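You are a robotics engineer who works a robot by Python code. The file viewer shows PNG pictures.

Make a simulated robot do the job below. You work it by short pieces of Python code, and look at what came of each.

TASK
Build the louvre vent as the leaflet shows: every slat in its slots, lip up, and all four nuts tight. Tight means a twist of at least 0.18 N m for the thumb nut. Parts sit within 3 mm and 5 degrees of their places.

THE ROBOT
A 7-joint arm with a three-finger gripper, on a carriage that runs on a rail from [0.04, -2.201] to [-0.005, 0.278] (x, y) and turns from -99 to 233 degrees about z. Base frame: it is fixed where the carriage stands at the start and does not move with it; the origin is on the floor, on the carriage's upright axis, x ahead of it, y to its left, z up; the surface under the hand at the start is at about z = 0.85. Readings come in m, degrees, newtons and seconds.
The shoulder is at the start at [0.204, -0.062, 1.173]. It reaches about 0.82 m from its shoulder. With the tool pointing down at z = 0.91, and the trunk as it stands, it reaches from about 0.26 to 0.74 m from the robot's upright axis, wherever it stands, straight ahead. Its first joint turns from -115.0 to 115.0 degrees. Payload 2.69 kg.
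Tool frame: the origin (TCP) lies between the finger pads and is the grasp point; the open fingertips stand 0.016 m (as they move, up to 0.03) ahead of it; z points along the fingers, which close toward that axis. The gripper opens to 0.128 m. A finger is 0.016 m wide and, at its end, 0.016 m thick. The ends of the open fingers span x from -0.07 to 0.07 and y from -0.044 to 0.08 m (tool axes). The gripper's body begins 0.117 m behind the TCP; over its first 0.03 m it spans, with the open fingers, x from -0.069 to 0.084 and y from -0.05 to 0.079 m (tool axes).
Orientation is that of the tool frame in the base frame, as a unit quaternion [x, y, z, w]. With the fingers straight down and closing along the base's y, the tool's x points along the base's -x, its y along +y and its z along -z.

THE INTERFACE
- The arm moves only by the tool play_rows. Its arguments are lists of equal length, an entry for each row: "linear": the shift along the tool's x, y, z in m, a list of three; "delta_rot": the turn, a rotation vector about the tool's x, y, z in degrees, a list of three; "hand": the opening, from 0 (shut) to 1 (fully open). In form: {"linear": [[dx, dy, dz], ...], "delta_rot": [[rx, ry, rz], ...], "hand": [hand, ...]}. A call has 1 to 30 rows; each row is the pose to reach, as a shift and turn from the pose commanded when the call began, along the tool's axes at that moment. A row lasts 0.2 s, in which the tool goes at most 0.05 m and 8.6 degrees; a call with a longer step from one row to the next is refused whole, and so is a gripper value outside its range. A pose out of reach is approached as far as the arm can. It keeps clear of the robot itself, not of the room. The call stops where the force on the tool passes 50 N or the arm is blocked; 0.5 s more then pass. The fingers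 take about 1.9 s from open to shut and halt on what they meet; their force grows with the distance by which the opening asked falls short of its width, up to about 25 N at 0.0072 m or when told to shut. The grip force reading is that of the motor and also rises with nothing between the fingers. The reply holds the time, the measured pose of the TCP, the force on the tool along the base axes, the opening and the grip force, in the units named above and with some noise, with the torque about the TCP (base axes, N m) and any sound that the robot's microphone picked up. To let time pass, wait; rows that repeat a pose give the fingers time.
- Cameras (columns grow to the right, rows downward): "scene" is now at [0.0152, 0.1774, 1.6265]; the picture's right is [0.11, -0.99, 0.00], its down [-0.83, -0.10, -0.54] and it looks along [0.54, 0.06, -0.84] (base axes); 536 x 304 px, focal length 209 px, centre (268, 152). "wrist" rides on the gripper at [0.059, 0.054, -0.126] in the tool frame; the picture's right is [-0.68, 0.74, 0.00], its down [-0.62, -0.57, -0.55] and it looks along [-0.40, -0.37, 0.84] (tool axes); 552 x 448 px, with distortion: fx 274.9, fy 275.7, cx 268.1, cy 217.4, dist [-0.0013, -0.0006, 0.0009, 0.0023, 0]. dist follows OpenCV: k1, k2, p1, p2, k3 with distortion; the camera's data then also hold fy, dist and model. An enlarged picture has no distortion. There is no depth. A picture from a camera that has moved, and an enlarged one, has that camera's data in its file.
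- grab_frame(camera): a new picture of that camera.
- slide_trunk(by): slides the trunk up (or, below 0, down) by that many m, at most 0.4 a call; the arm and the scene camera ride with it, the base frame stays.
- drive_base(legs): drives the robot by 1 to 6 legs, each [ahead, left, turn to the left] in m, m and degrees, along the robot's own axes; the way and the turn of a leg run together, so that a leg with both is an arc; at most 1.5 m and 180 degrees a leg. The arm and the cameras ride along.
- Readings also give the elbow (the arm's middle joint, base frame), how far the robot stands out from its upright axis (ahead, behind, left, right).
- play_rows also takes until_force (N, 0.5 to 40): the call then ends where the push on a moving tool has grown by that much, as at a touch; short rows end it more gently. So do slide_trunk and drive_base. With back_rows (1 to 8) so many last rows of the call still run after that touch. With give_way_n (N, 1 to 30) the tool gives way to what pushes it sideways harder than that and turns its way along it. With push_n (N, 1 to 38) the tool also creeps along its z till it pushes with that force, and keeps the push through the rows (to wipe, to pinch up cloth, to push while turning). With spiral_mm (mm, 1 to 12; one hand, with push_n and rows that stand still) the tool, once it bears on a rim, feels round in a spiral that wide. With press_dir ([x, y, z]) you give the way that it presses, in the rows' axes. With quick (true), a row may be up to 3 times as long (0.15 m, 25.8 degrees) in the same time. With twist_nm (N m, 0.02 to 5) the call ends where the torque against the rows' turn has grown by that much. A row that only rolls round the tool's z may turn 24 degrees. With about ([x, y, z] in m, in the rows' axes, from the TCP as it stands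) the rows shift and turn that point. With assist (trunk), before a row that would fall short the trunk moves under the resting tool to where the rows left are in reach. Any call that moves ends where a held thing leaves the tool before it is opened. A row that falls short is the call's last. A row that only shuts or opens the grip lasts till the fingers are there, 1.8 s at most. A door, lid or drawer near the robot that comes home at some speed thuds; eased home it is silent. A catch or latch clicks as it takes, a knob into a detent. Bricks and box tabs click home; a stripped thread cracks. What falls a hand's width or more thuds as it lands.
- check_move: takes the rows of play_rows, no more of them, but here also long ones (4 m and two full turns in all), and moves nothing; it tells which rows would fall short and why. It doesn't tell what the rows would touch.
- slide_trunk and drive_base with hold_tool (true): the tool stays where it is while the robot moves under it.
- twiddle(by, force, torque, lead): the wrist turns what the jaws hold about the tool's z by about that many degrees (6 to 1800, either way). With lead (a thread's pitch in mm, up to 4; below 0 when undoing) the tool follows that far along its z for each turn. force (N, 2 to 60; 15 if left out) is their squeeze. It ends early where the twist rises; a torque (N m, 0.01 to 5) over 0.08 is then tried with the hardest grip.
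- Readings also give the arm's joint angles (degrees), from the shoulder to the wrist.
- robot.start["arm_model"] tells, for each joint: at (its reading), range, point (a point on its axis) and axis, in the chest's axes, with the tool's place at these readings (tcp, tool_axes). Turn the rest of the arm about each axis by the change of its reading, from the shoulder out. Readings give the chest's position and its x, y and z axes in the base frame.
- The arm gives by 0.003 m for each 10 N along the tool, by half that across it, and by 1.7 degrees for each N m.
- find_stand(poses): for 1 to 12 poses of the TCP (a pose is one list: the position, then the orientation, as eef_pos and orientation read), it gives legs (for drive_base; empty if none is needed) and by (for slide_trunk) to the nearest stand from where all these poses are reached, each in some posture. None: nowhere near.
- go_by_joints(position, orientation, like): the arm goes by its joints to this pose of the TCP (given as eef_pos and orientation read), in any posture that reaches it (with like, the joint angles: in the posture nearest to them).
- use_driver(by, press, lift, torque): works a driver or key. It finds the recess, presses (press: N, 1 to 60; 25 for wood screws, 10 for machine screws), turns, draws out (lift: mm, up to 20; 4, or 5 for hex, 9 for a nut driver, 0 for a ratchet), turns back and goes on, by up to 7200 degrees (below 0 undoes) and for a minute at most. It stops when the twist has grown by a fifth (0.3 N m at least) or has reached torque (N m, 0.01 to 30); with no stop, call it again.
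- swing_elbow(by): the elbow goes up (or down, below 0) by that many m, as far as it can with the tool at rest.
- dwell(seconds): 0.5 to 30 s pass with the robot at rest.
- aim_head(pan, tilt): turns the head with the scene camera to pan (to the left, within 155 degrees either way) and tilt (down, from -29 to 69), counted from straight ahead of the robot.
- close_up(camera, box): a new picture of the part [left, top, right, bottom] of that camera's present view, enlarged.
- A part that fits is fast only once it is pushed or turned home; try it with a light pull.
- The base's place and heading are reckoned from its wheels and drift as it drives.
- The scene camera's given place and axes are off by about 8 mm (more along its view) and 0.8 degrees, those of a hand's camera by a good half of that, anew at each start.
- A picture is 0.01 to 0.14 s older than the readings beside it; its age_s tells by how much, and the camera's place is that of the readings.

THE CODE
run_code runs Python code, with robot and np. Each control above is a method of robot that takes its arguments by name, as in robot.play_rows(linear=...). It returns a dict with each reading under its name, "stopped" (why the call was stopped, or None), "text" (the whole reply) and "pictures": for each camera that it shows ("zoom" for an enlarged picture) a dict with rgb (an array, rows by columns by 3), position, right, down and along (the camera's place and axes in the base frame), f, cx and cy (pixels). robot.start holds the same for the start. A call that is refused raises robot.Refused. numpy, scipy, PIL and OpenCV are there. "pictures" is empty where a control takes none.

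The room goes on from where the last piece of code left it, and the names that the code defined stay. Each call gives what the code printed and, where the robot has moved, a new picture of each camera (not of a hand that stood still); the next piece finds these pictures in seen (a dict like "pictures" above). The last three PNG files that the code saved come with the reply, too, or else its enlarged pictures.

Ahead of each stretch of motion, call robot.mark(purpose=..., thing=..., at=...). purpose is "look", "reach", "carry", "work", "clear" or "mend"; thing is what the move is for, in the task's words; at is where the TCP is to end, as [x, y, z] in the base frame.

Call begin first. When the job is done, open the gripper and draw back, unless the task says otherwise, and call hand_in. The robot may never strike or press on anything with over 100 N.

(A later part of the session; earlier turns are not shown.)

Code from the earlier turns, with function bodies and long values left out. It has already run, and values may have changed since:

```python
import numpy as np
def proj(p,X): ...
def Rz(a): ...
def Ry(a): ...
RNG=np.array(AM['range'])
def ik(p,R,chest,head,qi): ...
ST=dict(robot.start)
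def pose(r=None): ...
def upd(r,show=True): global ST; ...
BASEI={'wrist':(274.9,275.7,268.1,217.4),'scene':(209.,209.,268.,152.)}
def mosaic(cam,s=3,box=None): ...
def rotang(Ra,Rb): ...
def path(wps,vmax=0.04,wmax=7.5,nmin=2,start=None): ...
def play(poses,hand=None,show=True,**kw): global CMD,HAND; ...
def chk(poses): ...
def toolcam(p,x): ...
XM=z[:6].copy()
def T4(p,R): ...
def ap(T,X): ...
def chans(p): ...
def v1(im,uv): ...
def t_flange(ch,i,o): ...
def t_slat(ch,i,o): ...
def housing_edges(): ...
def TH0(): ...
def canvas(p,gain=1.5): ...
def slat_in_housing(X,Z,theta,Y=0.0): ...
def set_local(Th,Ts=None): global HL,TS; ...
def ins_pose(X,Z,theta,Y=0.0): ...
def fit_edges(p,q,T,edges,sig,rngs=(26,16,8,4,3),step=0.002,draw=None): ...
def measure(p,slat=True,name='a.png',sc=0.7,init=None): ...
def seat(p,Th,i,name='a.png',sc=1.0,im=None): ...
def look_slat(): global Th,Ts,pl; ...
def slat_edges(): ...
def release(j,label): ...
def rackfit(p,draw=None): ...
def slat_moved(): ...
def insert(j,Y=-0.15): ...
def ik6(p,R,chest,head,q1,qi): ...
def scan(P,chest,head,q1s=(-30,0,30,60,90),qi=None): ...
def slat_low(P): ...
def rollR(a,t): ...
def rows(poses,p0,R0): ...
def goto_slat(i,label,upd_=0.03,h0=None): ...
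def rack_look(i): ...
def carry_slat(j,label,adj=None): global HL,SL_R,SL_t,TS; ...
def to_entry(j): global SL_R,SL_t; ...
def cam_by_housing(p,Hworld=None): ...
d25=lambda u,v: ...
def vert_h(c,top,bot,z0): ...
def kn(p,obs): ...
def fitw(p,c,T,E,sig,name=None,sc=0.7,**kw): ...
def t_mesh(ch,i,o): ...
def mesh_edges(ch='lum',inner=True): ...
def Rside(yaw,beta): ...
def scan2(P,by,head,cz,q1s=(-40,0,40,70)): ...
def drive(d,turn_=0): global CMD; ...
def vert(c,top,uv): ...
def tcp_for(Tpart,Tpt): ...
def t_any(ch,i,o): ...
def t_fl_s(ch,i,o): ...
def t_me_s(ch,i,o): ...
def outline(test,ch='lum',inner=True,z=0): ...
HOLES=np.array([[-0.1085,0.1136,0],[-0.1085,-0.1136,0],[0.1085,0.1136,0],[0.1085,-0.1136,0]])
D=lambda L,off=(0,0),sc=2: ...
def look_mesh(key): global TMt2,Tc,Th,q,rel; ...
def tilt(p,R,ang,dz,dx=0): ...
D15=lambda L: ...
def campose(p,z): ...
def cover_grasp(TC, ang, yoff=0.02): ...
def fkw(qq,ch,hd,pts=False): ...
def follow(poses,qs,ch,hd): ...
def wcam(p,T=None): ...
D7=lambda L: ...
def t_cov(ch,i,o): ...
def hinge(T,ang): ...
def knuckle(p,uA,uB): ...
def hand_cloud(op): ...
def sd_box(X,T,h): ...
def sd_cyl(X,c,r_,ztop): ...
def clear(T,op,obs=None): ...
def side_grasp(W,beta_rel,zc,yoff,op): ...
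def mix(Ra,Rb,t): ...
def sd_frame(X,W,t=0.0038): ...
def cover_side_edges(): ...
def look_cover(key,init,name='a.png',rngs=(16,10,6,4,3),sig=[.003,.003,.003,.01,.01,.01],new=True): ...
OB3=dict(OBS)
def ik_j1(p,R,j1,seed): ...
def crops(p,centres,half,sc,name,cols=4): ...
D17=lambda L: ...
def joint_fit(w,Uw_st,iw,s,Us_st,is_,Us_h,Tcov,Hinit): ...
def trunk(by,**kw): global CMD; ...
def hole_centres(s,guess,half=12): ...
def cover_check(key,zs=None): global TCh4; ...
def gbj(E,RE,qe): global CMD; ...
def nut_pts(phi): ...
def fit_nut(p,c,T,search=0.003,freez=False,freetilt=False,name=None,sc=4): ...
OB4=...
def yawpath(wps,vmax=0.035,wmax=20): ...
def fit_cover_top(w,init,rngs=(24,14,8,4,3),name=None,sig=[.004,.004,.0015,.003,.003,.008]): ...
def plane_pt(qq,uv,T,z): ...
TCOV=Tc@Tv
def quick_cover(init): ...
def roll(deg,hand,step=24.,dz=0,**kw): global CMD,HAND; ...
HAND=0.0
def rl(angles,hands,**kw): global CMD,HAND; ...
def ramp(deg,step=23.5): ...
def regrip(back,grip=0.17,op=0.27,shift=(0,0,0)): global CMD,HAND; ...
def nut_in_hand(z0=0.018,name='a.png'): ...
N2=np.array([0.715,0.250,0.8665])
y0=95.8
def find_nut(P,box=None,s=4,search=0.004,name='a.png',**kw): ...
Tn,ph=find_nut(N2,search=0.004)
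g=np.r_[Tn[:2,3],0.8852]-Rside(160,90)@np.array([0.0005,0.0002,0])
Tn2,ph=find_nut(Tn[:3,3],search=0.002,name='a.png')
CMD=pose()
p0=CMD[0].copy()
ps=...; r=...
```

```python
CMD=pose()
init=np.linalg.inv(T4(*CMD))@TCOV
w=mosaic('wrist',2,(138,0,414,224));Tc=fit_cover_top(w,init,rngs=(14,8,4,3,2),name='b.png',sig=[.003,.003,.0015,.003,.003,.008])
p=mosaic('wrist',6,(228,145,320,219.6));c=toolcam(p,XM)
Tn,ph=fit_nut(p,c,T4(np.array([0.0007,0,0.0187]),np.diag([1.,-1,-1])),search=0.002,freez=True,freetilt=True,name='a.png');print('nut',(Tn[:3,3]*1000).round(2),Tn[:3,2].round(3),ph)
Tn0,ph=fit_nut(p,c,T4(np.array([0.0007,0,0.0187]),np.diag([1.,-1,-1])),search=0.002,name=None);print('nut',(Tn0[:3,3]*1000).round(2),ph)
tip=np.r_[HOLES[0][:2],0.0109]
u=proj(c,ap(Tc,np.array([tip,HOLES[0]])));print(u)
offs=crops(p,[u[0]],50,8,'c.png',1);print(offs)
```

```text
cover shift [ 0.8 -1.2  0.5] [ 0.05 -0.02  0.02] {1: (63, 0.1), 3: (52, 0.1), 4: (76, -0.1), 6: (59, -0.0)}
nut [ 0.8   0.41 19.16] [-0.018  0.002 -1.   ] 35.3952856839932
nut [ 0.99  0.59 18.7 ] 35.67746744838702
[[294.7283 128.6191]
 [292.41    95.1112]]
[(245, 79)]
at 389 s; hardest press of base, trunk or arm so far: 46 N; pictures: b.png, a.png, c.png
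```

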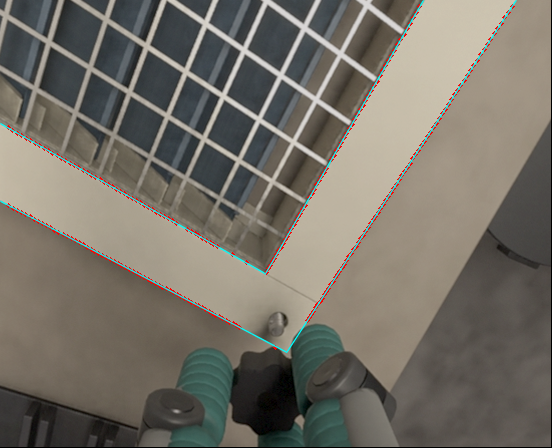

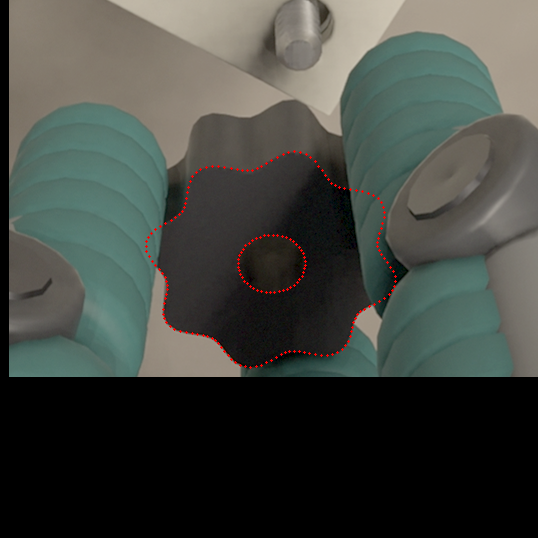

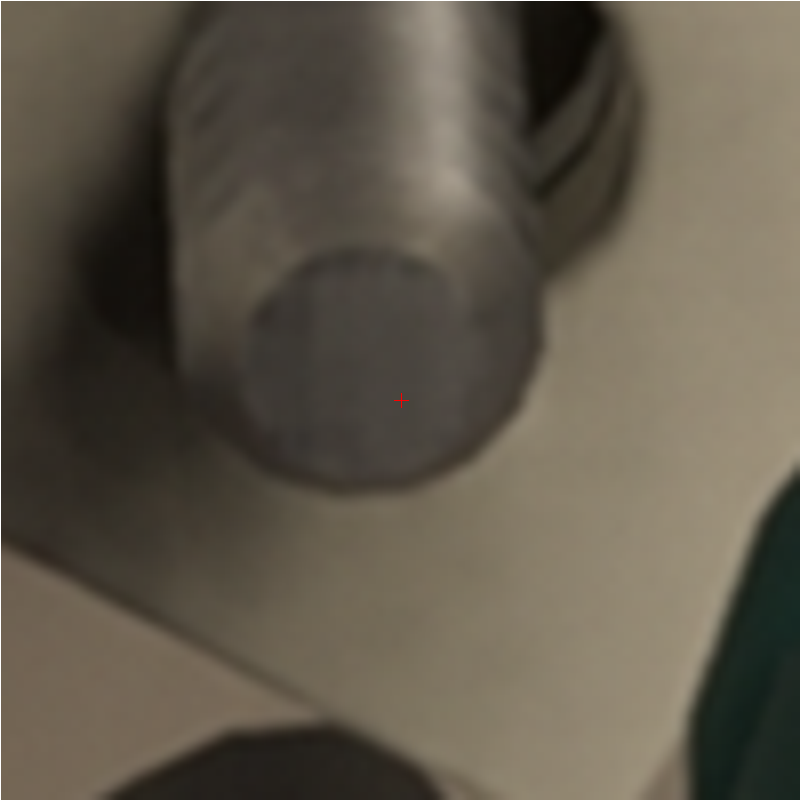

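```python
def uvc(off,xy,sc): return (off[0]+(xy[0]+.5)/sc-.5,off[1]+(xy[1]+.5)/sc-.5)
SC2=plane_pt(c,uvc(offs[0],(361,358),8),Tc,0.0109);print('stud in cover',(SC2*1000).round(1),'tool',(ap(Tc,SC2)*1000).round(1))
Tw=T4(*CMD)@Tc;Sw=ap(Tw,SC2);print(Sw)
NB2=np.array([0.0008,0.0004,0.0345])
Rt=Rside(245,90)
tgt=Sw+[0,0,0.003]-Rt@NB2
r=play(path([(tgt,Rt)],vmax=0.015),0.0)
init=np.linalg.inv(T4(*pose()))@Tw
w,Tc2=quick_cover(init);print('stud in tool',(ap(Tc2,SC2)*1000).round(2),'nut',NB2*1000,Tc2[:3,2].round(4))
```

```text
stud in cover [-107.6  113.3   10.9] tool [-0.6  4.4 68.7]
[0.435  0.4587 0.9144]
time_s: 390.1 | eef_pos: [0.436, 0.4607, 0.9517] | ft_force: [-0.2, -0.6, -0.9] | wrist_torque: [-0.02, 0.0, 0.0] | grip_width: 0.0244 | grasp_force: 24.8 | joint angles: [-5.7, 1.0, 25.6, 133.5, -7.0, 23.8, -133.1] | joints allow a turn about the tool's z of: [330.0, -40.0] | hardest press of base, trunk or arm so far: 46 N | stops so far: 2 err mm [ 1.6  1.3 -0.2] deg [-0.32 -0.4  -0.18]
cover shift [ 0.9  0.  -0.8] [-0.02 -0.02 -0.02] {1: (43, -0.0), 3: (56, -0.0), 4: (64, -0.1), 6: (57, -0.0)}
stud in tool [ 0.43  1.81 38.12] nut [ 0.8  0.4 34.5] [ 0.0081  0.0026 -1.    ]
at 390 s; hardest press of base, trunk or arm so far: 46 N; pictures: scene, wrist, a.png
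```

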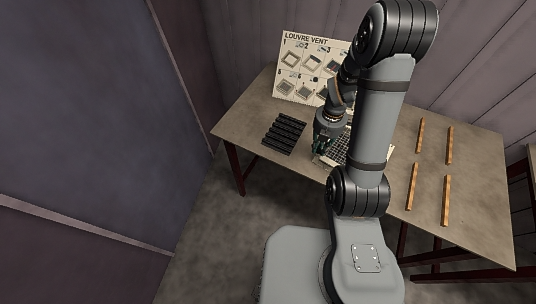

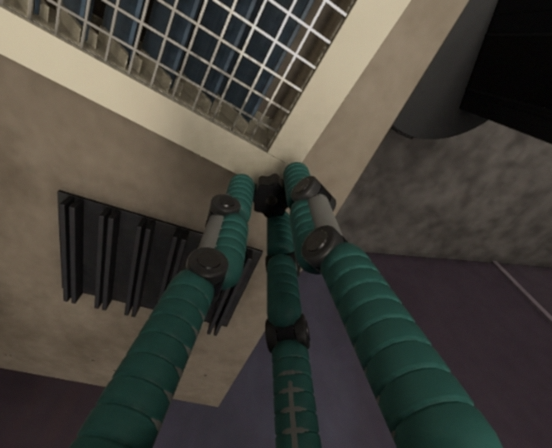

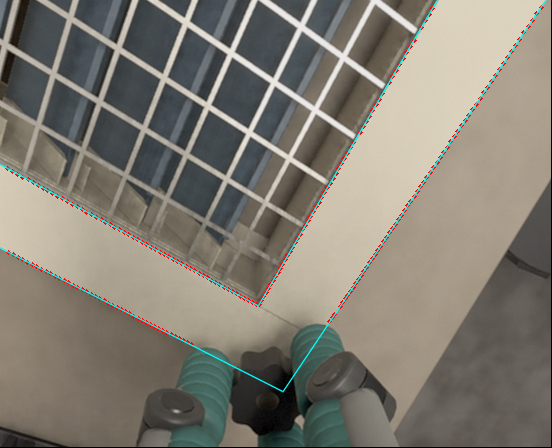

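```python
CMD=pose();Sw=ap(T4(*CMD)@Tc2,SC2);Rt=Rside(245,90)
top=Sw-Rt@NB2
ps=[(top+[0,0,0.0025],Rt),(top+[0,0,0.0008],Rt)]+[(top-[0,0,d],Rt) for d in (0.001,0.003,0.005,0.007,0.009)]
r=play(ps,0.0,until_force=3)
print(top,pose()[0],((top-pose()[0])*1000).round(1))
init=np.linalg.inv(T4(*pose()))@Tw
w,Tc3=quick_cover(init);print('stud in tool',(ap(Tc3,SC2)*1000).round(2),'nut',NB2*1000,Tc3[:3,2].round(4))
```

```text
time_s: 391.6 | eef_pos: [0.4345, 0.4588, 0.9473] | ft_force: [-0.2, 1.4, -0.2] | wrist_torque: [0.05, -0.03, 0.01] | grip_width: 0.0244 | grasp_force: 24.6 | joint angles: [-5.0, 0.5, 26.8, 133.4, -5.4, 23.2, -135.1] | joints allow a turn about the tool's z of: [330.0, -40.0] | hardest press of base, trunk or arm so far: 46 N | stops so far: 2 | stopped in row 5: the force on the tool changed by as much as was asked; the commanded pose now lies on the row's line, as far along as the tool got err mm [-0.8 -0.6  8.2] deg [0.05 0.22 0.29]
[0.4353 0.4594 0.9481] [0.4345 0.4588 0.9473] [0.8 0.6 0.8]
cover shift [ 0.  -0.4 -0.3] [ 0.   -0.02 -0.01] {1: (40, 0.0), 3: (53, 0.1), 4: (61, -0.1), 6: (58, -0.0)}
stud in tool [ 0.76  0.22 33.18] nut [ 0.8  0.4 34.5] [-0.0043  0.0016 -1.    ]
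at 392 s; hardest press of base, trunk or arm so far: 46 N; pictures: scene, wrist, a.png
```

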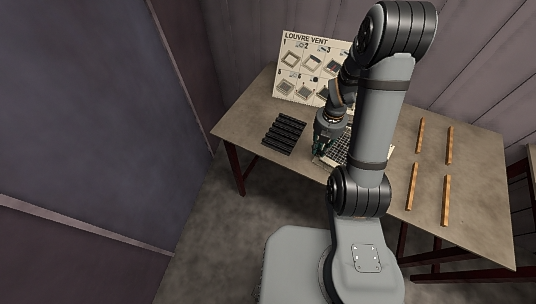

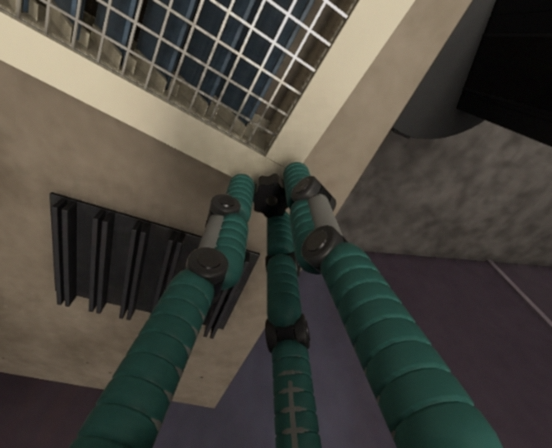

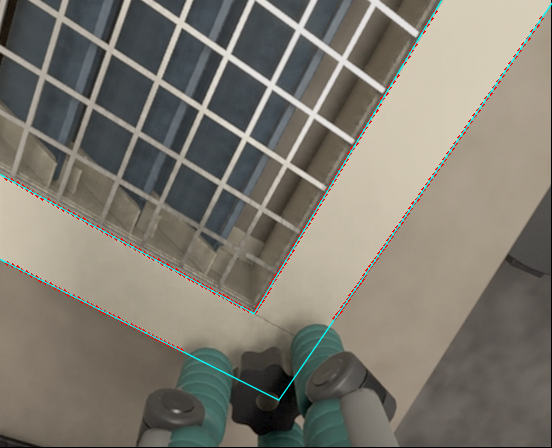

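```python
robot.mark(purpose='work',thing='thumb nut',at=[0.4348,0.4592,0.938])
a=ramp(120,step=20);r=rl(a,[0]*len(a),push_n=3,twist_nm=0.15)
```

```text
t 393.4 p [0.4338, 0.4609, 0.9418] F [-0.1, 3.9, -1.1] Tq [0.17, -0.05, -0.01] w 0.0244 25.5 q [-21.8, 26.6, 28.5, 131.2, -4.9, 23.2, -24.4] [210.0, -160.0] | None []
at 393 s; hardest press of base, trunk or arm so far: 46 N; pictures: scene, wrist
```

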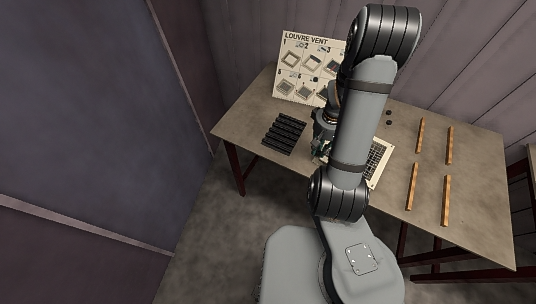

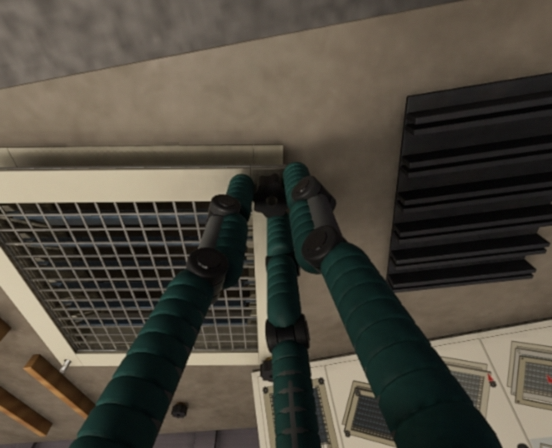

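```python
def rl2(angles,hands,shift=(0,0,0),**kw):
    global CMD,HAND
    s=(pose()[1].T@np.array(shift,float)).tolist()
    r=upd(robot.play_rows(linear=[s]*len(angles),delta_rot=[[0,0,float(x)] for x in angles],hand=[float(h) for h in hands],**kw),False)
    HAND=float(hands[-1]);CMD=pose(r)
    print('t',r['time_s'],'p',r['eef_pos'],'F',r['ft_force'],'Tq',r['wrist_torque'],'w',r['grip_width'],r['grasp_force'],'q',r['joint angles'],r["joints allow a turn about the tool's z of"],'|',r['stopped'])
    return r
a=[8]+[8+x for x in ramp(152,step=20)];r=rl2(a,[0]*len(a),shift=(0,0.0008,0),push_n=3,twist_nm=0.15)
init=np.linalg.inv(T4(*pose()))@Tw
w=mosaic('wrist',2,(138,0,414,224));Tc3=fit_cover_top(w,init,rngs=(14,8,4,3,2),name='b.png',sig=[.003,.003,.0015,.003,.003,.008]);print('stud in tool',(ap(Tc3,SC2)*1000).round(2))
```

```text
t 395.8 p [0.4331, 0.4598, 0.9406] F [0.7, 2.2, 1.5] Tq [0.01, 0.04, 0.01] w 0.0244 25.0 q [-42.1, 54.8, 33.0, 121.3, -7.0, 29.7, 126.2] [50.0, -320.0] | None
cover shift [-0.4  2.  -0.7] [ 0.01 -0.01  0.  ] {1: (41, -0.0), 3: (45, -0.0), 6: (44, 0.0)}
stud in tool [ 1.72  0.94 26.9 ]
at 396 s; hardest press of base, trunk or arm so far: 46 N; pictures: scene, wrist, b.png
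```

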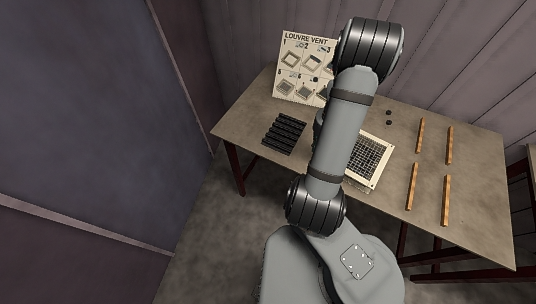

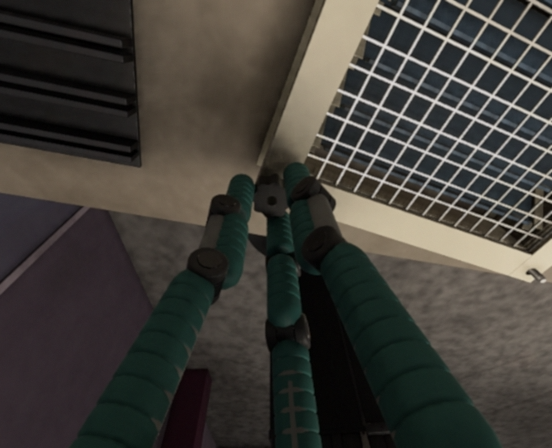

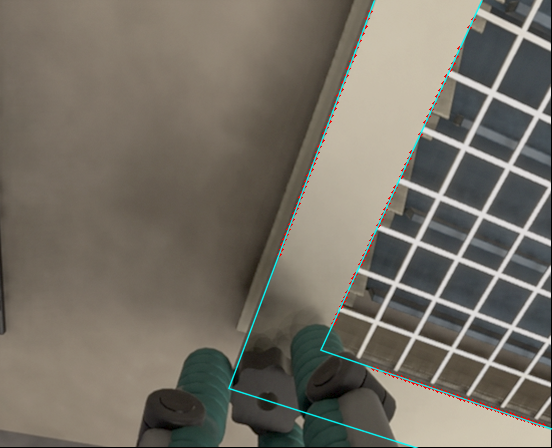

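```python
def strokes(n,deg=300,tw=0.15,step=22):
    tot=0
    for k in range(n):
        fw=ST["joints allow a turn about the tool's z of"][1]
        r=regrip(min(deg,-fw-15),grip=0.155)
        if r['stopped']: return r,tot
        R0=pose()[1];q0_=r['joint angles'][6]
        a=ramp(deg,step=step);r=rl(a,[HAND]*len(a),twist_nm=tw)
        d=np.degrees(np.arctan2((R0.T@pose()[1])[1,0],(R0.T@pose()[1])[0,0]))%360;tot+=d
        if r['stopped'] or abs(r['wrist_torque'][2])>0.1 or np.linalg.norm(r['ft_force'])>8: break
    print('turned',round(tot));return r,tot
r,tot=strokes(4,290)
Tn,ph,p=nut_in_hand(0.020)
```

```text
regrip t 400.5 p [0.4347, 0.4596, 0.9407] F [-1.1, 0.6, 0.0] Tq [0.0, -0.03, 0.02] w 0.0249 14.4 q7 -140.4 [340.0, -30.0] | None
t 404.3 p [0.4339, 0.4592, 0.9386] F [0.3, 0.1, -0.7] Tq [0.0, -0.01, 0.0] w 0.0244 14.7 q [-41.3, 53.5, 32.9, 122.0, -7.4, 29.0, 127.4] [50.0, -320.0] | None []
regrip t 409.3 p [0.4342, 0.4596, 0.9408] F [-2.1, -0.2, 4.0] Tq [-0.04, 0.04, -0.02] w 0.0249 14.2 q7 -141.7 [340.0, -30.0] | None
t 412.7 p [0.4348, 0.4585, 0.9396] F [-1.0, -0.6, -0.3] Tq [0.07, -0.06, 0.07] w 0.0242 14.0 q [-42.1, 54.7, 33.3, 121.1, -7.3, 29.9, 126.6] [50.0, -320.0] | None []
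regrip t 417.3 p [0.435, 0.4604, 0.9393] F [-2.7, 1.9, 0.5] Tq [-0.01, 0.01, -0.04] w 0.0249 14.5 q7 -140.6 [340.0, -30.0] | None
t 421.4 p [0.4335, 0.4607, 0.9385] F [-1.3, -0.2, -0.2] Tq [-0.02, 0.02, 0.0] w 0.0249 14.3 q [-41.5, 54.0, 33.1, 121.5, -7.1, 29.6, 126.7] [50.0, -320.0] | None []
regrip t 426.5 p [0.434, 0.4613, 0.9399] F [0.9, 0.6, 0.0] Tq [0.03, -0.01, -0.01] w 0.0249 14.3 q7 -139.8 [340.0, -30.0] | None
t 429.9 p [0.4333, 0.4615, 0.939] F [-0.1, 0.7, 0.2] Tq [-0.04, 0.01, 0.02] w 0.0249 13.8 q [-40.3, 52.3, 33.0, 122.1, -7.3, 29.2, 127.3] [50.0, -320.0] | None []
turned 1160
nut top in tool [ 0.51  0.63 21.46] phase 42.5
at 430 s; hardest press of base, trunk or arm so far: 46 N; pictures: scene, wrist, a.png
```

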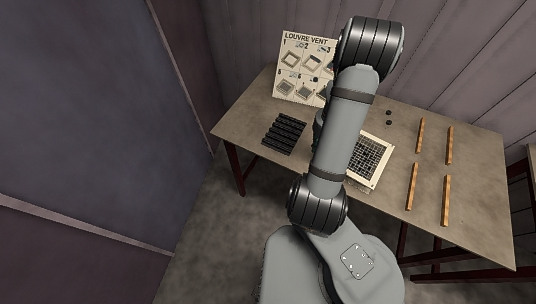

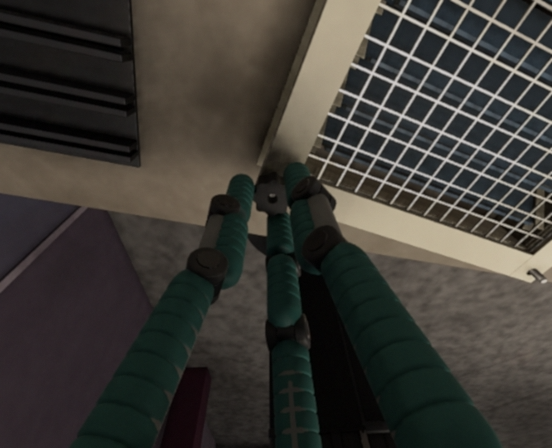

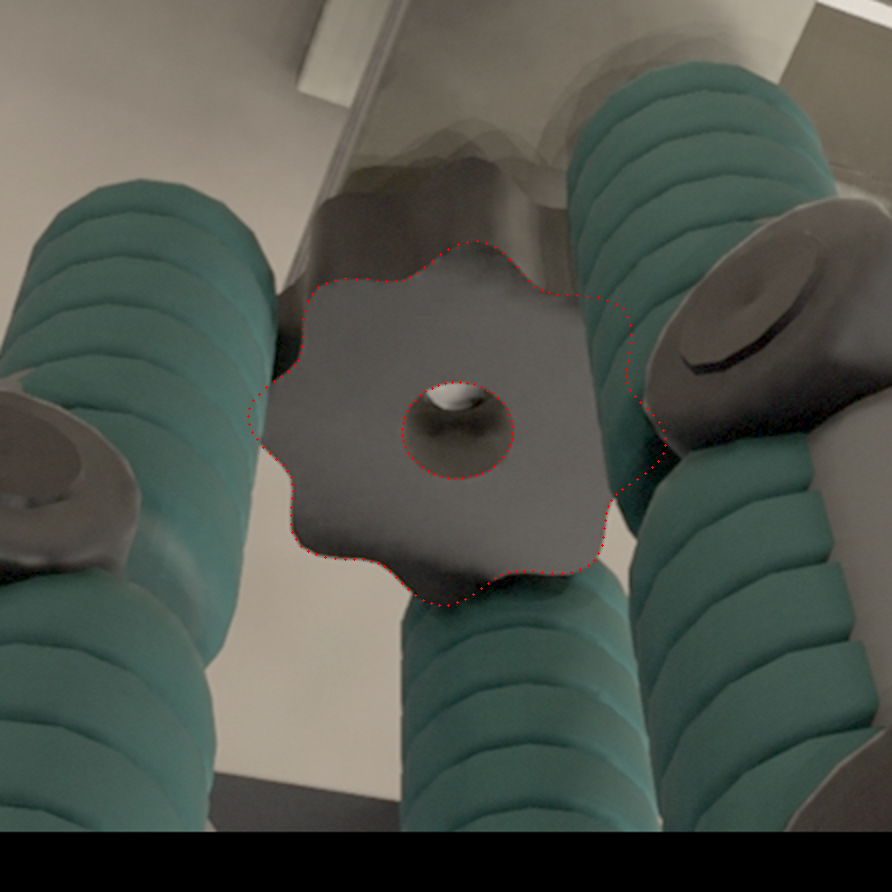

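```python
r=regrip(270,grip=0.155)
a=list(np.arange(1,31)*8.5);r=rl(a,[HAND]*30,twist_nm=0.18)
if r['stopped']:
    r=rl([0],[0])
    a=list(np.arange(1,31)*2.0);r=rl(a,[0]*30,twist_nm=float(np.clip(0.34+r['wrist_torque'][2],0.15,0.34)))
print(r['text'])
Tn,ph,p=nut_in_hand(0.021)
```

```text
regrip t 434.2 p [0.4345, 0.4594, 0.9404] F [0.7, -0.2, 0.2] Tq [-0.01, 0.03, 0.0] w 0.0249 14.4 q7 -122.1 [320.0, -50.0] | None
t 438.8 p [0.4343, 0.4596, 0.94] F [-1.4, 0.0, 0.5] Tq [-0.01, 0.01, -0.1] w 0.0249 14.1 q [-24.7, 30.7, 29.5, 129.8, -5.4, 24.1, 4.4] [180.0, -190.0] | stopped in row 17: the torque grew by the amount asked; the commanded pose is now the measured one []
t 439.1 p [0.4343, 0.4596, 0.94] F [-0.4, 0.5, 0.2] Tq [-0.03, 0.05, -0.13] w 0.0243 24.9 q [-24.6, 30.6, 29.5, 129.9, -5.4, 24.1, 4.3] [180.0, -190.0] | None []
t 441.4 p [0.4343, 0.4596, 0.94] F [-0.7, 0.7, 0.8] Tq [0.03, -0.03, -0.18] w 0.0243 24.6 q [-25.7, 32.2, 29.6, 129.5, -5.4, 24.3, 11.6] [170.0, -200.0] | stopped in row 6: the torque grew by the amount asked; the commanded pose is now the measured one []
time_s: 441.4
eef_pos: [0.4343, 0.4596, 0.94]
orientation: [0.025, 1.0, 0.002, -0.002]
ft_force: [-0.7, 0.7, 0.8]
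wrist_torque: [0.03, -0.03, -0.18]
grip_width: 0.0243
grasp_force: 24.6
joint angles: [-25.7, 32.2, 29.6, 129.5, -5.4, 24.3, 11.6]
elbow: [0.3222, 0.4275, 1.4228]
joints allow a turn about the tool's z of: [170.0, -200.0]
trunk travel left (down, up): [-0.81, 0.18]
robot x, y, heading: [-0.0021, 0.2465, 21.8]
stands out: [0.56, 1.066, 0.273, 2.522]
chest position: [-0.0041, 0.2423, 1.1926]
chest axes: [[0.9269, 0.3754, 0.0], [-0.3754, 0.9269, 0.0], [0.0, 0.0, 1.0]]
head pan, tilt: [6.5, 57.0]
hardest press of base, trunk or arm so far: 46 N
stops so far: 2
stopped in row 6: the torque grew by the amount asked; the commanded pose is now the measured one
nut top in tool [ 0.39  0.41 21.9 ] phase 42.5
at 441 s; hardest press of base, trunk or arm so far: 46 N; pictures: scene, wrist, a.png
```

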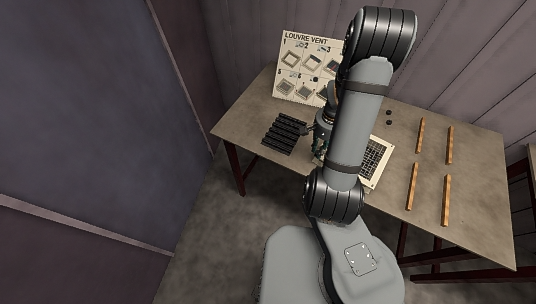

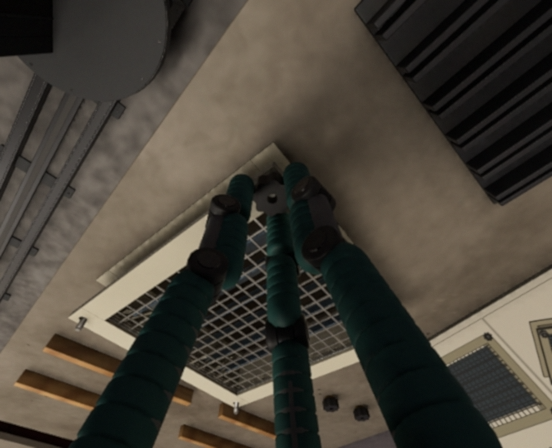

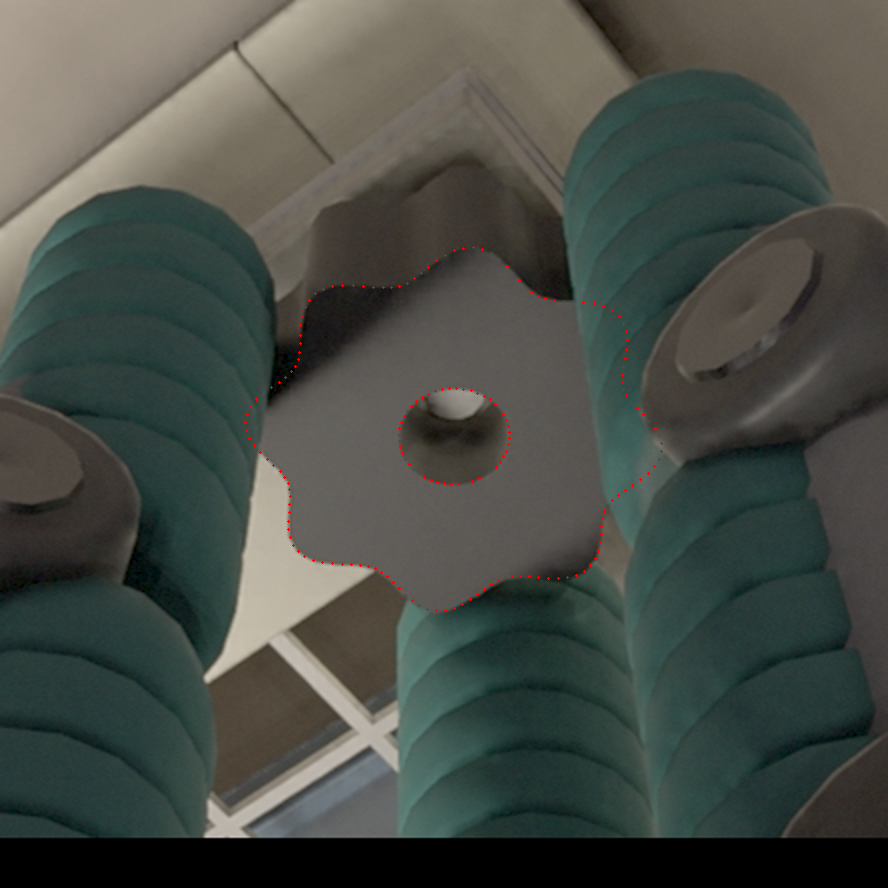

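```python
R0=pose()[1]
a=list(np.arange(1,15)*2.5)+[35,35];r=rl(a,[0]*len(a),twist_nm=0.32)
print(rotang(R0,pose()[1]));print(r['text'])
Tn,ph,p=nut_in_hand(0.021)
```

```text
t 445.4 p [0.4344, 0.4597, 0.94] F [-0.4, 0.3, 0.9] Tq [0.01, 0.02, -0.2] w 0.0243 23.7 q [-29.7, 38.0, 30.2, 128.0, -5.6, 25.3, 39.8] [140.0, -230.0] | stopped in row 14: the torque grew by the amount asked; the commanded pose is now the measured one []
30.380718902589226
time_s: 445.4
eef_pos: [0.4344, 0.4597, 0.94]
orientation: [0.286, 0.958, 0.002, -0.001]
ft_force: [-0.4, 0.3, 0.9]
wrist_torque: [0.01, 0.02, -0.2]
grip_width: 0.0243
grasp_force: 23.7
joint angles: [-29.7, 38.0, 30.2, 128.0, -5.6, 25.3, 39.8]
elbow: [0.3173, 0.4326, 1.4214]
joints allow a turn about the tool's z of: [140.0, -230.0]
trunk travel left (down, up): [-0.81, 0.18]
robot x, y, heading: [-0.0021, 0.2465, 21.8]
stands out: [0.558, 1.066, 0.273, 2.522]
chest position: [-0.0041, 0.2423, 1.1926]
chest axes: [[0.9269, 0.3754, 0.0], [-0.3754, 0.9269, 0.0], [0.0, 0.0, 1.0]]
head pan, tilt: [6.5, 57.0]
hardest press of base, trunk or arm so far: 46 N
stops so far: 2
stopped in row 14: the torque grew by the amount asked; the commanded pose is now the measured one
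nut top in tool [ 0.63  0.61 21.3 ] phase 42.1
at 445 s; hardest press of base, trunk or arm so far: 46 N; pictures: scene, wrist, a.png
```

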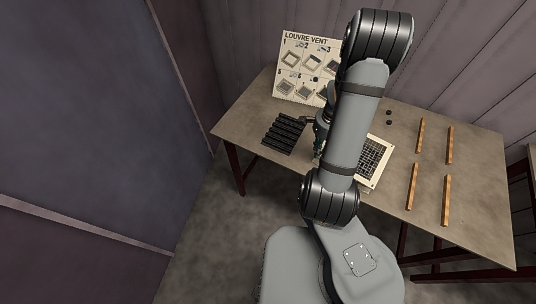

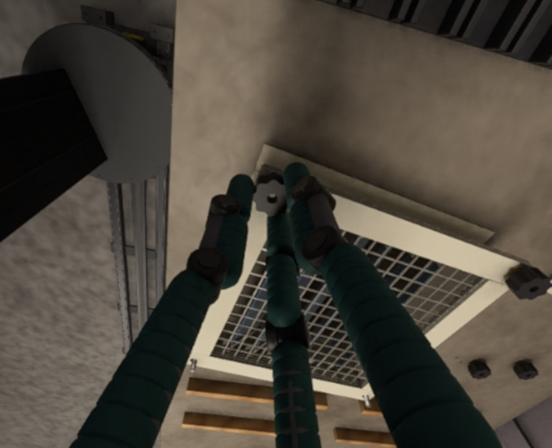

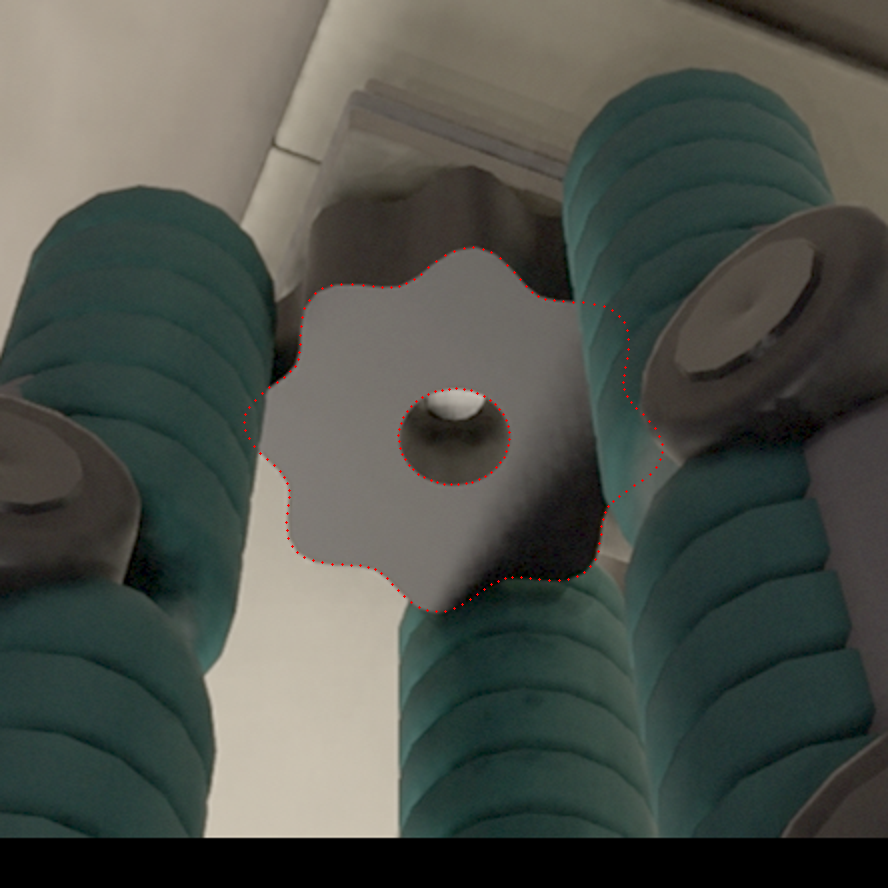

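```python
CMD=pose()
N3=np.array([0.790,0.232,0.8665]);N4=np.array([0.855,0.247,0.8665])
T3,ph3=find_nut(N3,s=6,search=0.012,name='a.png');T4n,ph4=find_nut(N4,s=6,search=0.012,name='b.png')
print(RNG)
ch=np.array(ST['chest position'])
def Rtilt(yaw,tilt,az=0): 
    # tool yaw as Rside(yaw,90), then lean so the fingers point toward azimuth az
    return Rz(az)@Ry(-tilt)@Rz(-az)@Rside(yaw,90)
print(Rtilt(0,20)[:,2])
for nm,P in (('N3',N3),('N4',N4)):
  for cz in (1.193,1.15,1.12,1.08,1.04):
    row=[]
    for tilt in range(0,46,2):
        R=Rtilt(0,tilt);p=P+[0,0,-0.006]-R@np.array([0,-0.005,0.024])
        qq,e=ik(p,R,np.r_[ch[:2],cz],22.05,np.array([17,9,73,30,-20,73,70.]))
        if e<0.1 and qq[3]>15: row=(tilt,qq.round(0));break
    print(nm,cz,row)
for by in (0.243,0.15,0.05,-0.05):
  for cz in (1.193,1.12,1.08):
    qq,e=ik((0.4035,0.236,0.94),Rside(200,90),np.r_[ch[0],by,cz],22.05,np.array([20,1,25,130,-7,24,-100.]));print('NR',by,cz,qq.round(0),round(e,2))
```

```text
nut [0.7917 0.2322 0.8665] phase 16.2
nut [0.8554 0.2466 0.8665] phase 22.4
[[-112.  112.]
 [-135.  135.]
 [ -18.  155.]
 [   2.  147.]
 [-164.  164.]
 [-164.  164.]
 [-172.  172.]]
[ 0.342   0.     -0.9397]
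N3 1.193 (12, array([ 24.,   0.,  86.,  16., -21.,  77.,  65.]))
N3 1.15 (12, array([ 22.,   3.,  79.,  22., -22.,  79.,  64.]))
N3 1.12 (14, array([ 17.,  11.,  70.,  36., -18.,  71.,  64.]))
N3 1.08 (14, array([ 19.,   7.,  68.,  31., -21.,  80.,  62.]))
N3 1.04 (16, array([ 18.,   9.,  62.,  35., -21.,  80.,  62.]))
N4 1.193 (26, array([ 14.,  12.,  85.,  24., -11.,  52.,  71.]))
N4 1.15 (26, array([ 13.,  14.,  79.,  28., -12.,  55.,  69.]))
N4 1.12 (26, array([ 13.,  13.,  75.,  29., -13.,  58.,  69.]))
N4 1.08 (26, array([ 16.,  10.,  72.,  27., -16.,  65.,  68.]))
N4 1.04 (28, array([ 13.,  14.,  66.,  32., -15.,  64.,  67.]))
NR 0.243 1.193 [  51.  -41.   23.  147.   -3.   11. -101.] 0.0
NR 0.243 1.12 [  32.   -9.    3.  147.   -9.   35. -120.] 0.0
NR 0.243 1.08 [  30.   -6.   -4.  142.  -13.   49. -125.] 0.0
NR 0.15 1.193 [ 34. -37.  23. 147.  -3.  11. -87.] 0.0
NR 0.15 1.12 [  15.   -6.    4.  146.   -9.   35. -106.] 0.0
NR 0.15 1.08 [  16.   -7.   -3.  141.  -13.   49. -110.] 0.0
NR 0.05 1.193 [  1.  -6.  24. 144.  -3.  14. -86.] 0.0
NR 0.05 1.12 [  2.  -7.   9. 139. -10.  37. -92.] 0.0
NR 0.05 1.08 [  2.  -8.   2. 134. -13.  50. -95.] 0.0
NR -0.05 1.193 [ -9.  -9.  29. 131.  -6.  23. -76.] 0.0
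NR -0.05 1.12 [ -8. -10.  17. 126. -11.  43. -81.] 0.0
NR -0.05 1.08 [ -8. -11.  11. 122. -14.  54. -84.] 0.0
at 445 s; hardest press of base, trunk or arm so far: 46 N; pictures: a.png, b.png
```

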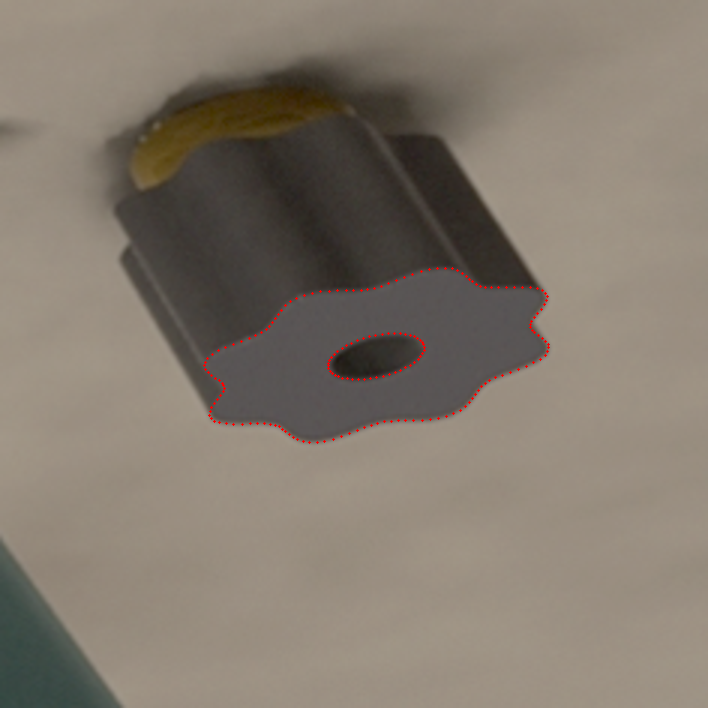

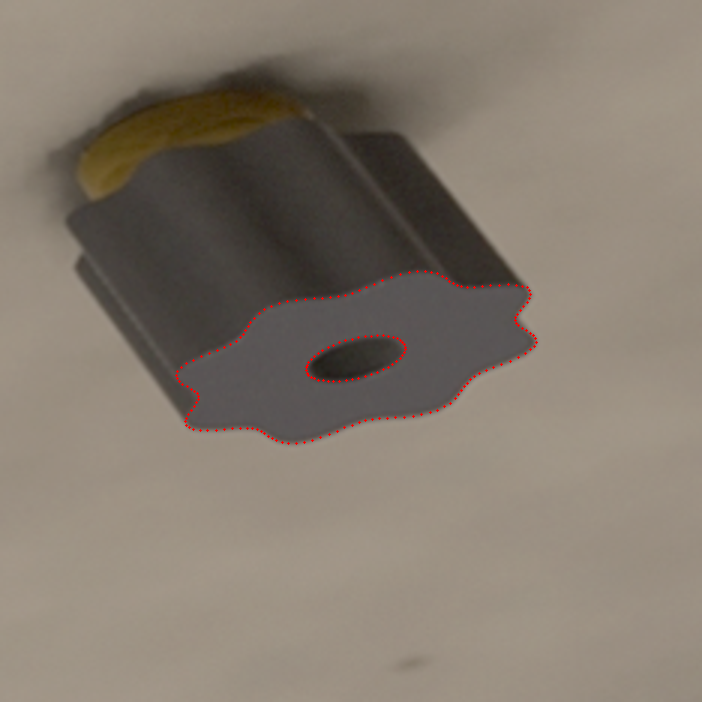

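```python
N3=T3[:3,3].copy();N4=T4n[:3,3].copy()
R4=Rtilt(0,27);MP=np.array([0,-0.0116,0.0225])
def g4(N): return N+[0,0,-0.005]-R4@MP
G=g4(N4);H=G-R4[:,2]*0.04
obs={'table':OB4['table'],'leaflet':OB3['leaflet'],'housing':OB3['housing'],'N3':lambda X:sd_cyl(X,N3,0.0129,0.8665),'N4':lambda X:sd_cyl(X,N4,0.0129,0.8665)}
print(G,H);print(clear(T4(G,R4),0.044,obs));print(clear(T4(G,R4),0.033,obs));print(clear(T4(H,R4),0.044,obs))
p0,R0=CMD;y0=np.degrees(np.arctan2(R0[1,1],R0[0,1]));print(y0)
ps=path([(p0+[0.002,-0.001,0.028],Rside(y0-2,90)),(p0+[0.05,-0.03,0.05],Rtilt(y0-10,3)),((0.74,0.275,0.975),Rtilt(8,23)),(H,R4)],vmax=0.042)
print(len(ps),chk(ps+[(G,R4)]))
Q=follow(ps,np.array(ST['joint angles']),np.array(ST['chest position']),22.05);print(Q[::3].round(0))
print([min(v[0] for v in clear(T4(*x),0.044,obs).values()) for x in ps])
```

```text
[0.8556 0.2466 0.8868] [0.8374 0.2466 0.9225]
{'table': (0.2, 'Cpad'), 'leaflet': (60.2, 'cam'), 'housing': (136.7, 'body'), 'N3': (29.7, 'Ck1'), 'N4': (5.2, 'Cpad')}
{'table': (1.4, 'Cpad'), 'leaflet': (60.2, 'cam'), 'housing': (136.7, 'body'), 'N3': (30.2, 'Ck1'), 'N4': (0.3, 'Cpad')}
{'table': (35.8, 'Cpad'), 'leaflet': (57.3, 'cam'), 'housing': (143.4, 'body'), 'N3': (34.2, 'Cpad'), 'N4': (26.8, 'Cpad')}
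56.75492169355527
14 every row is in reach
[[-30.  38.  28. 127.  -7.  29.  40.   0.]
 [-23.  39.  26. 117.  -9.  36.  44.   0.]
 [-14.  40.  36. 102.  -3.  33.  47.   0.]
 [ -6.  37.  49.  81.  -1.  33.  59.   0.]
 [  7.  22.  70.  48.  -5.  41.  69.   0.]]
[19.8, 42.2, 54.7, 53.4, 51.5, 49.2, 46.4, 43.3, 48.6, 16.8, 27.3, 43.1, 32.8, 26.8]
at 445 s; hardest press of base, trunk or arm so far: 46 N; pictures: scene, wrist
```

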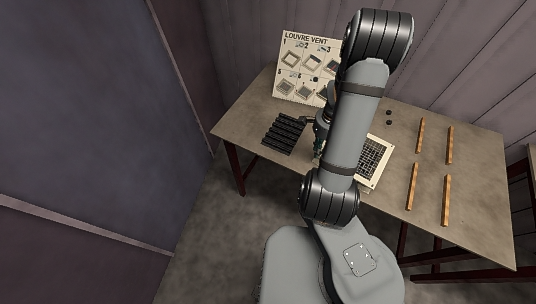

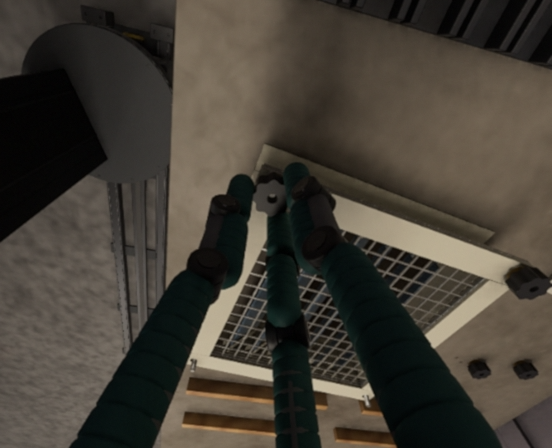

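```python
ps=path([(p0+[0.002,-0.001,0.028],Rside(y0-2,90)),(p0+[0.04,-0.04,0.05],Rtilt(y0-12,3)),((0.69,0.255,0.98),Rtilt(4,21)),(H,R4)],vmax=0.042)
cl=[min(v[0] for v in clear(T4(*x),0.044,obs).values()) for x in ps];print(cl,chk(ps))
if min(cl[1:])>24:
    robot.mark(purpose='clear',thing='thumb nut',at=(p0+[0,0,0.03]).tolist())
    r=play([CMD],0.30)
    robot.mark(purpose='reach',thing='thumb nut',at=G.tolist())
    r=play(ps,np.linspace(0.30,0.35,len(ps)))
    CMD=pose()
    Tn,ph=find_nut(N4,search=0.006);Tz,_=find_nut(Tn[:3,3],search=0.001,freez=True,name=None)
```

```text
[19.1, 41.2, 54.5, 53.7, 52.1, 50.4, 48.3, 46.0, 43.6, 57.4, 44.3, 47.4, 38.3, 31.6, 26.8] every row is in reach
time_s: 445.9 | eef_pos: [0.4342, 0.4598, 0.9399] | ft_force: [0.5, 1.1, 0.0] | mean force: [0.14, -0.05, -0.12] | wrist_torque: [0.0, 0.01, 0.0] | grip_width: 0.0382 | grasp_force: 0.0 | joint angles: [-29.7, 37.9, 30.2, 128.0, -5.6, 25.2, 39.4] | joints allow a turn about the tool's z of: [140.0, -230.0] | hardest press of base, trunk or arm so far: 46 N | stops so far: 2 err mm [-0.2  0.1 -0.1] deg [-0.  -0.   0.5]
time_s: 449.5 | eef_pos: [0.8373, 0.2479, 0.921] | ft_force: [-0.5, -0.6, 0.4] | wrist_torque: [-0.01, 0.0, 0.01] | grip_width: 0.0441 | grasp_force: 0.0 | joint angles: [9.0, 19.1, 72.8, 43.9, -6.1, 42.4, 69.7] | joints allow a turn about the tool's z of: [110.0, -250.0] | hardest press of base, trunk or arm so far: 46 N | stops so far: 2 err mm [-0.1  1.3 -1.5] deg [0.16 0.03 0.04]
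nut [0.8567 0.2468 0.8665] phase 22.0
nut [0.8567 0.2468 0.8665] phase 22.0
at 450 s; hardest press of base, trunk or arm so far: 46 N; pictures: scene, wrist, a.png
```

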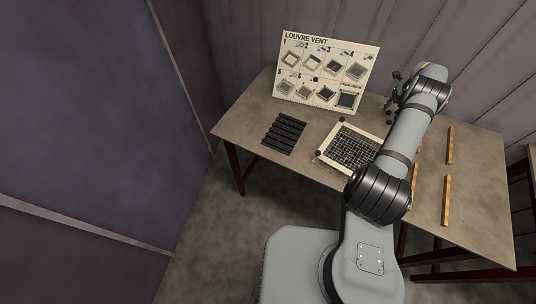

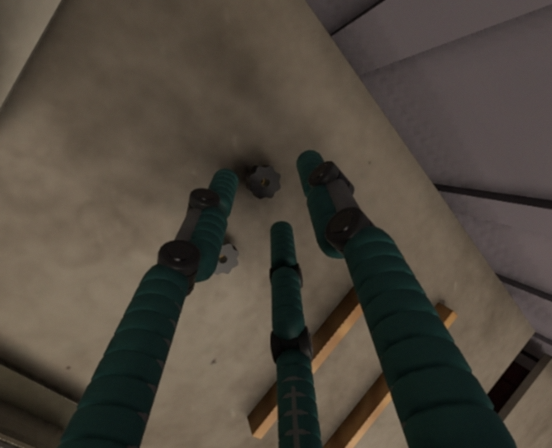

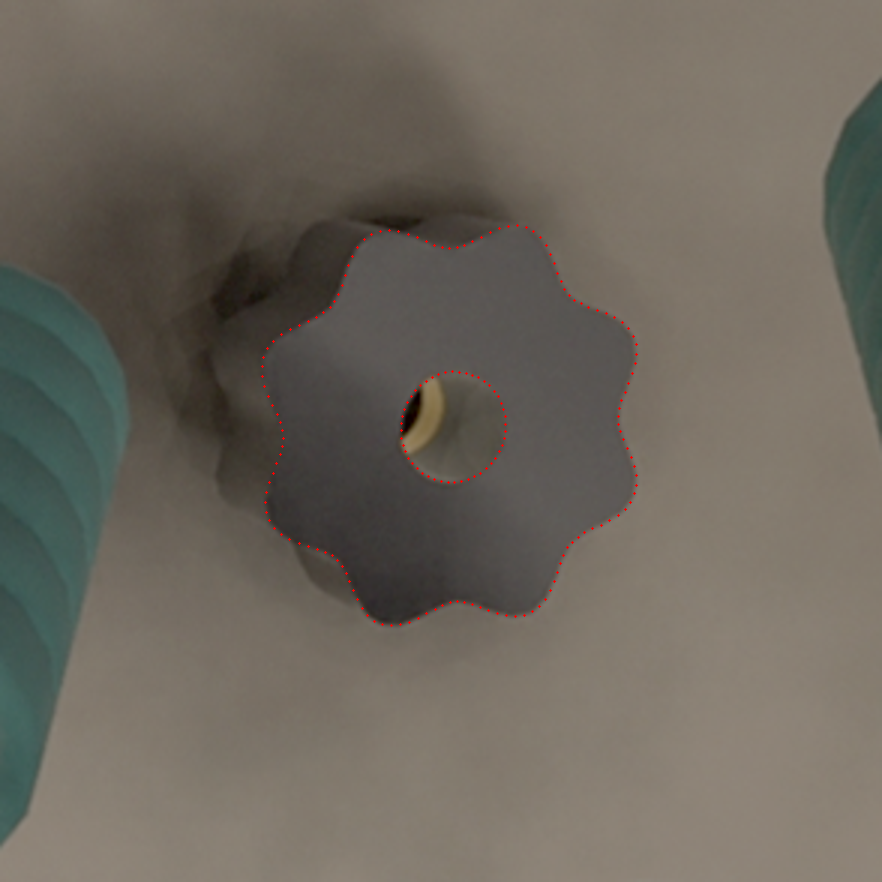

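```python
N4=Tn[:3,3].copy();MP=np.array([0.0007,-0.0116,0.0225]);G=g4(N4)+[0,0,0.0005]
ps=path([(G-R4[:,2]*0.012,R4),(G,R4)],vmax=0.008)
r=play(ps,np.linspace(0.35,0.31,len(ps)),until_force=4)
CMD=pose()
Tn,ph=find_nut(N4,search=0.002);Tz,_=find_nut(Tn[:3,3],search=0.001,freez=True,name=None)
Ti=np.linalg.inv(T4(*CMD));print('pinch point in tool',(ap(Ti,Tn[:3,3]-[0,0,0.005])*1000).round(1),(ap(Ti,Tz[:3,3]-[0,0,0.005])*1000).round(1))
```

```text
time_s: 451.9 | eef_pos: [0.8576, 0.2485, 0.8875] | ft_force: [-0.2, 0.2, 0.0] | wrist_torque: [-0.01, -0.01, 0.0] | grip_width: 0.0401 | grasp_force: 0.1 | joint angles: [22.6, 1.3, 88.4, 17.0, -13.3, 55.7, 72.0] | joints allow a turn about the tool's z of: [100.0, -240.0] | hardest press of base, trunk or arm so far: 46 N | stops so far: 2 err mm [0.7 2.4 0.2] deg [-0.17  0.17  0.71]
nut [0.8577 0.248  0.8665] phase 22.4
nut [0.8577 0.2478 0.866 ] phase 22.5
pinch point in tool [ -0.4 -11.7  23.2] [ -0.6 -11.9  23.7]
at 452 s; hardest press of base, trunk or arm so far: 46 N; pictures: scene, wrist, a.png
```

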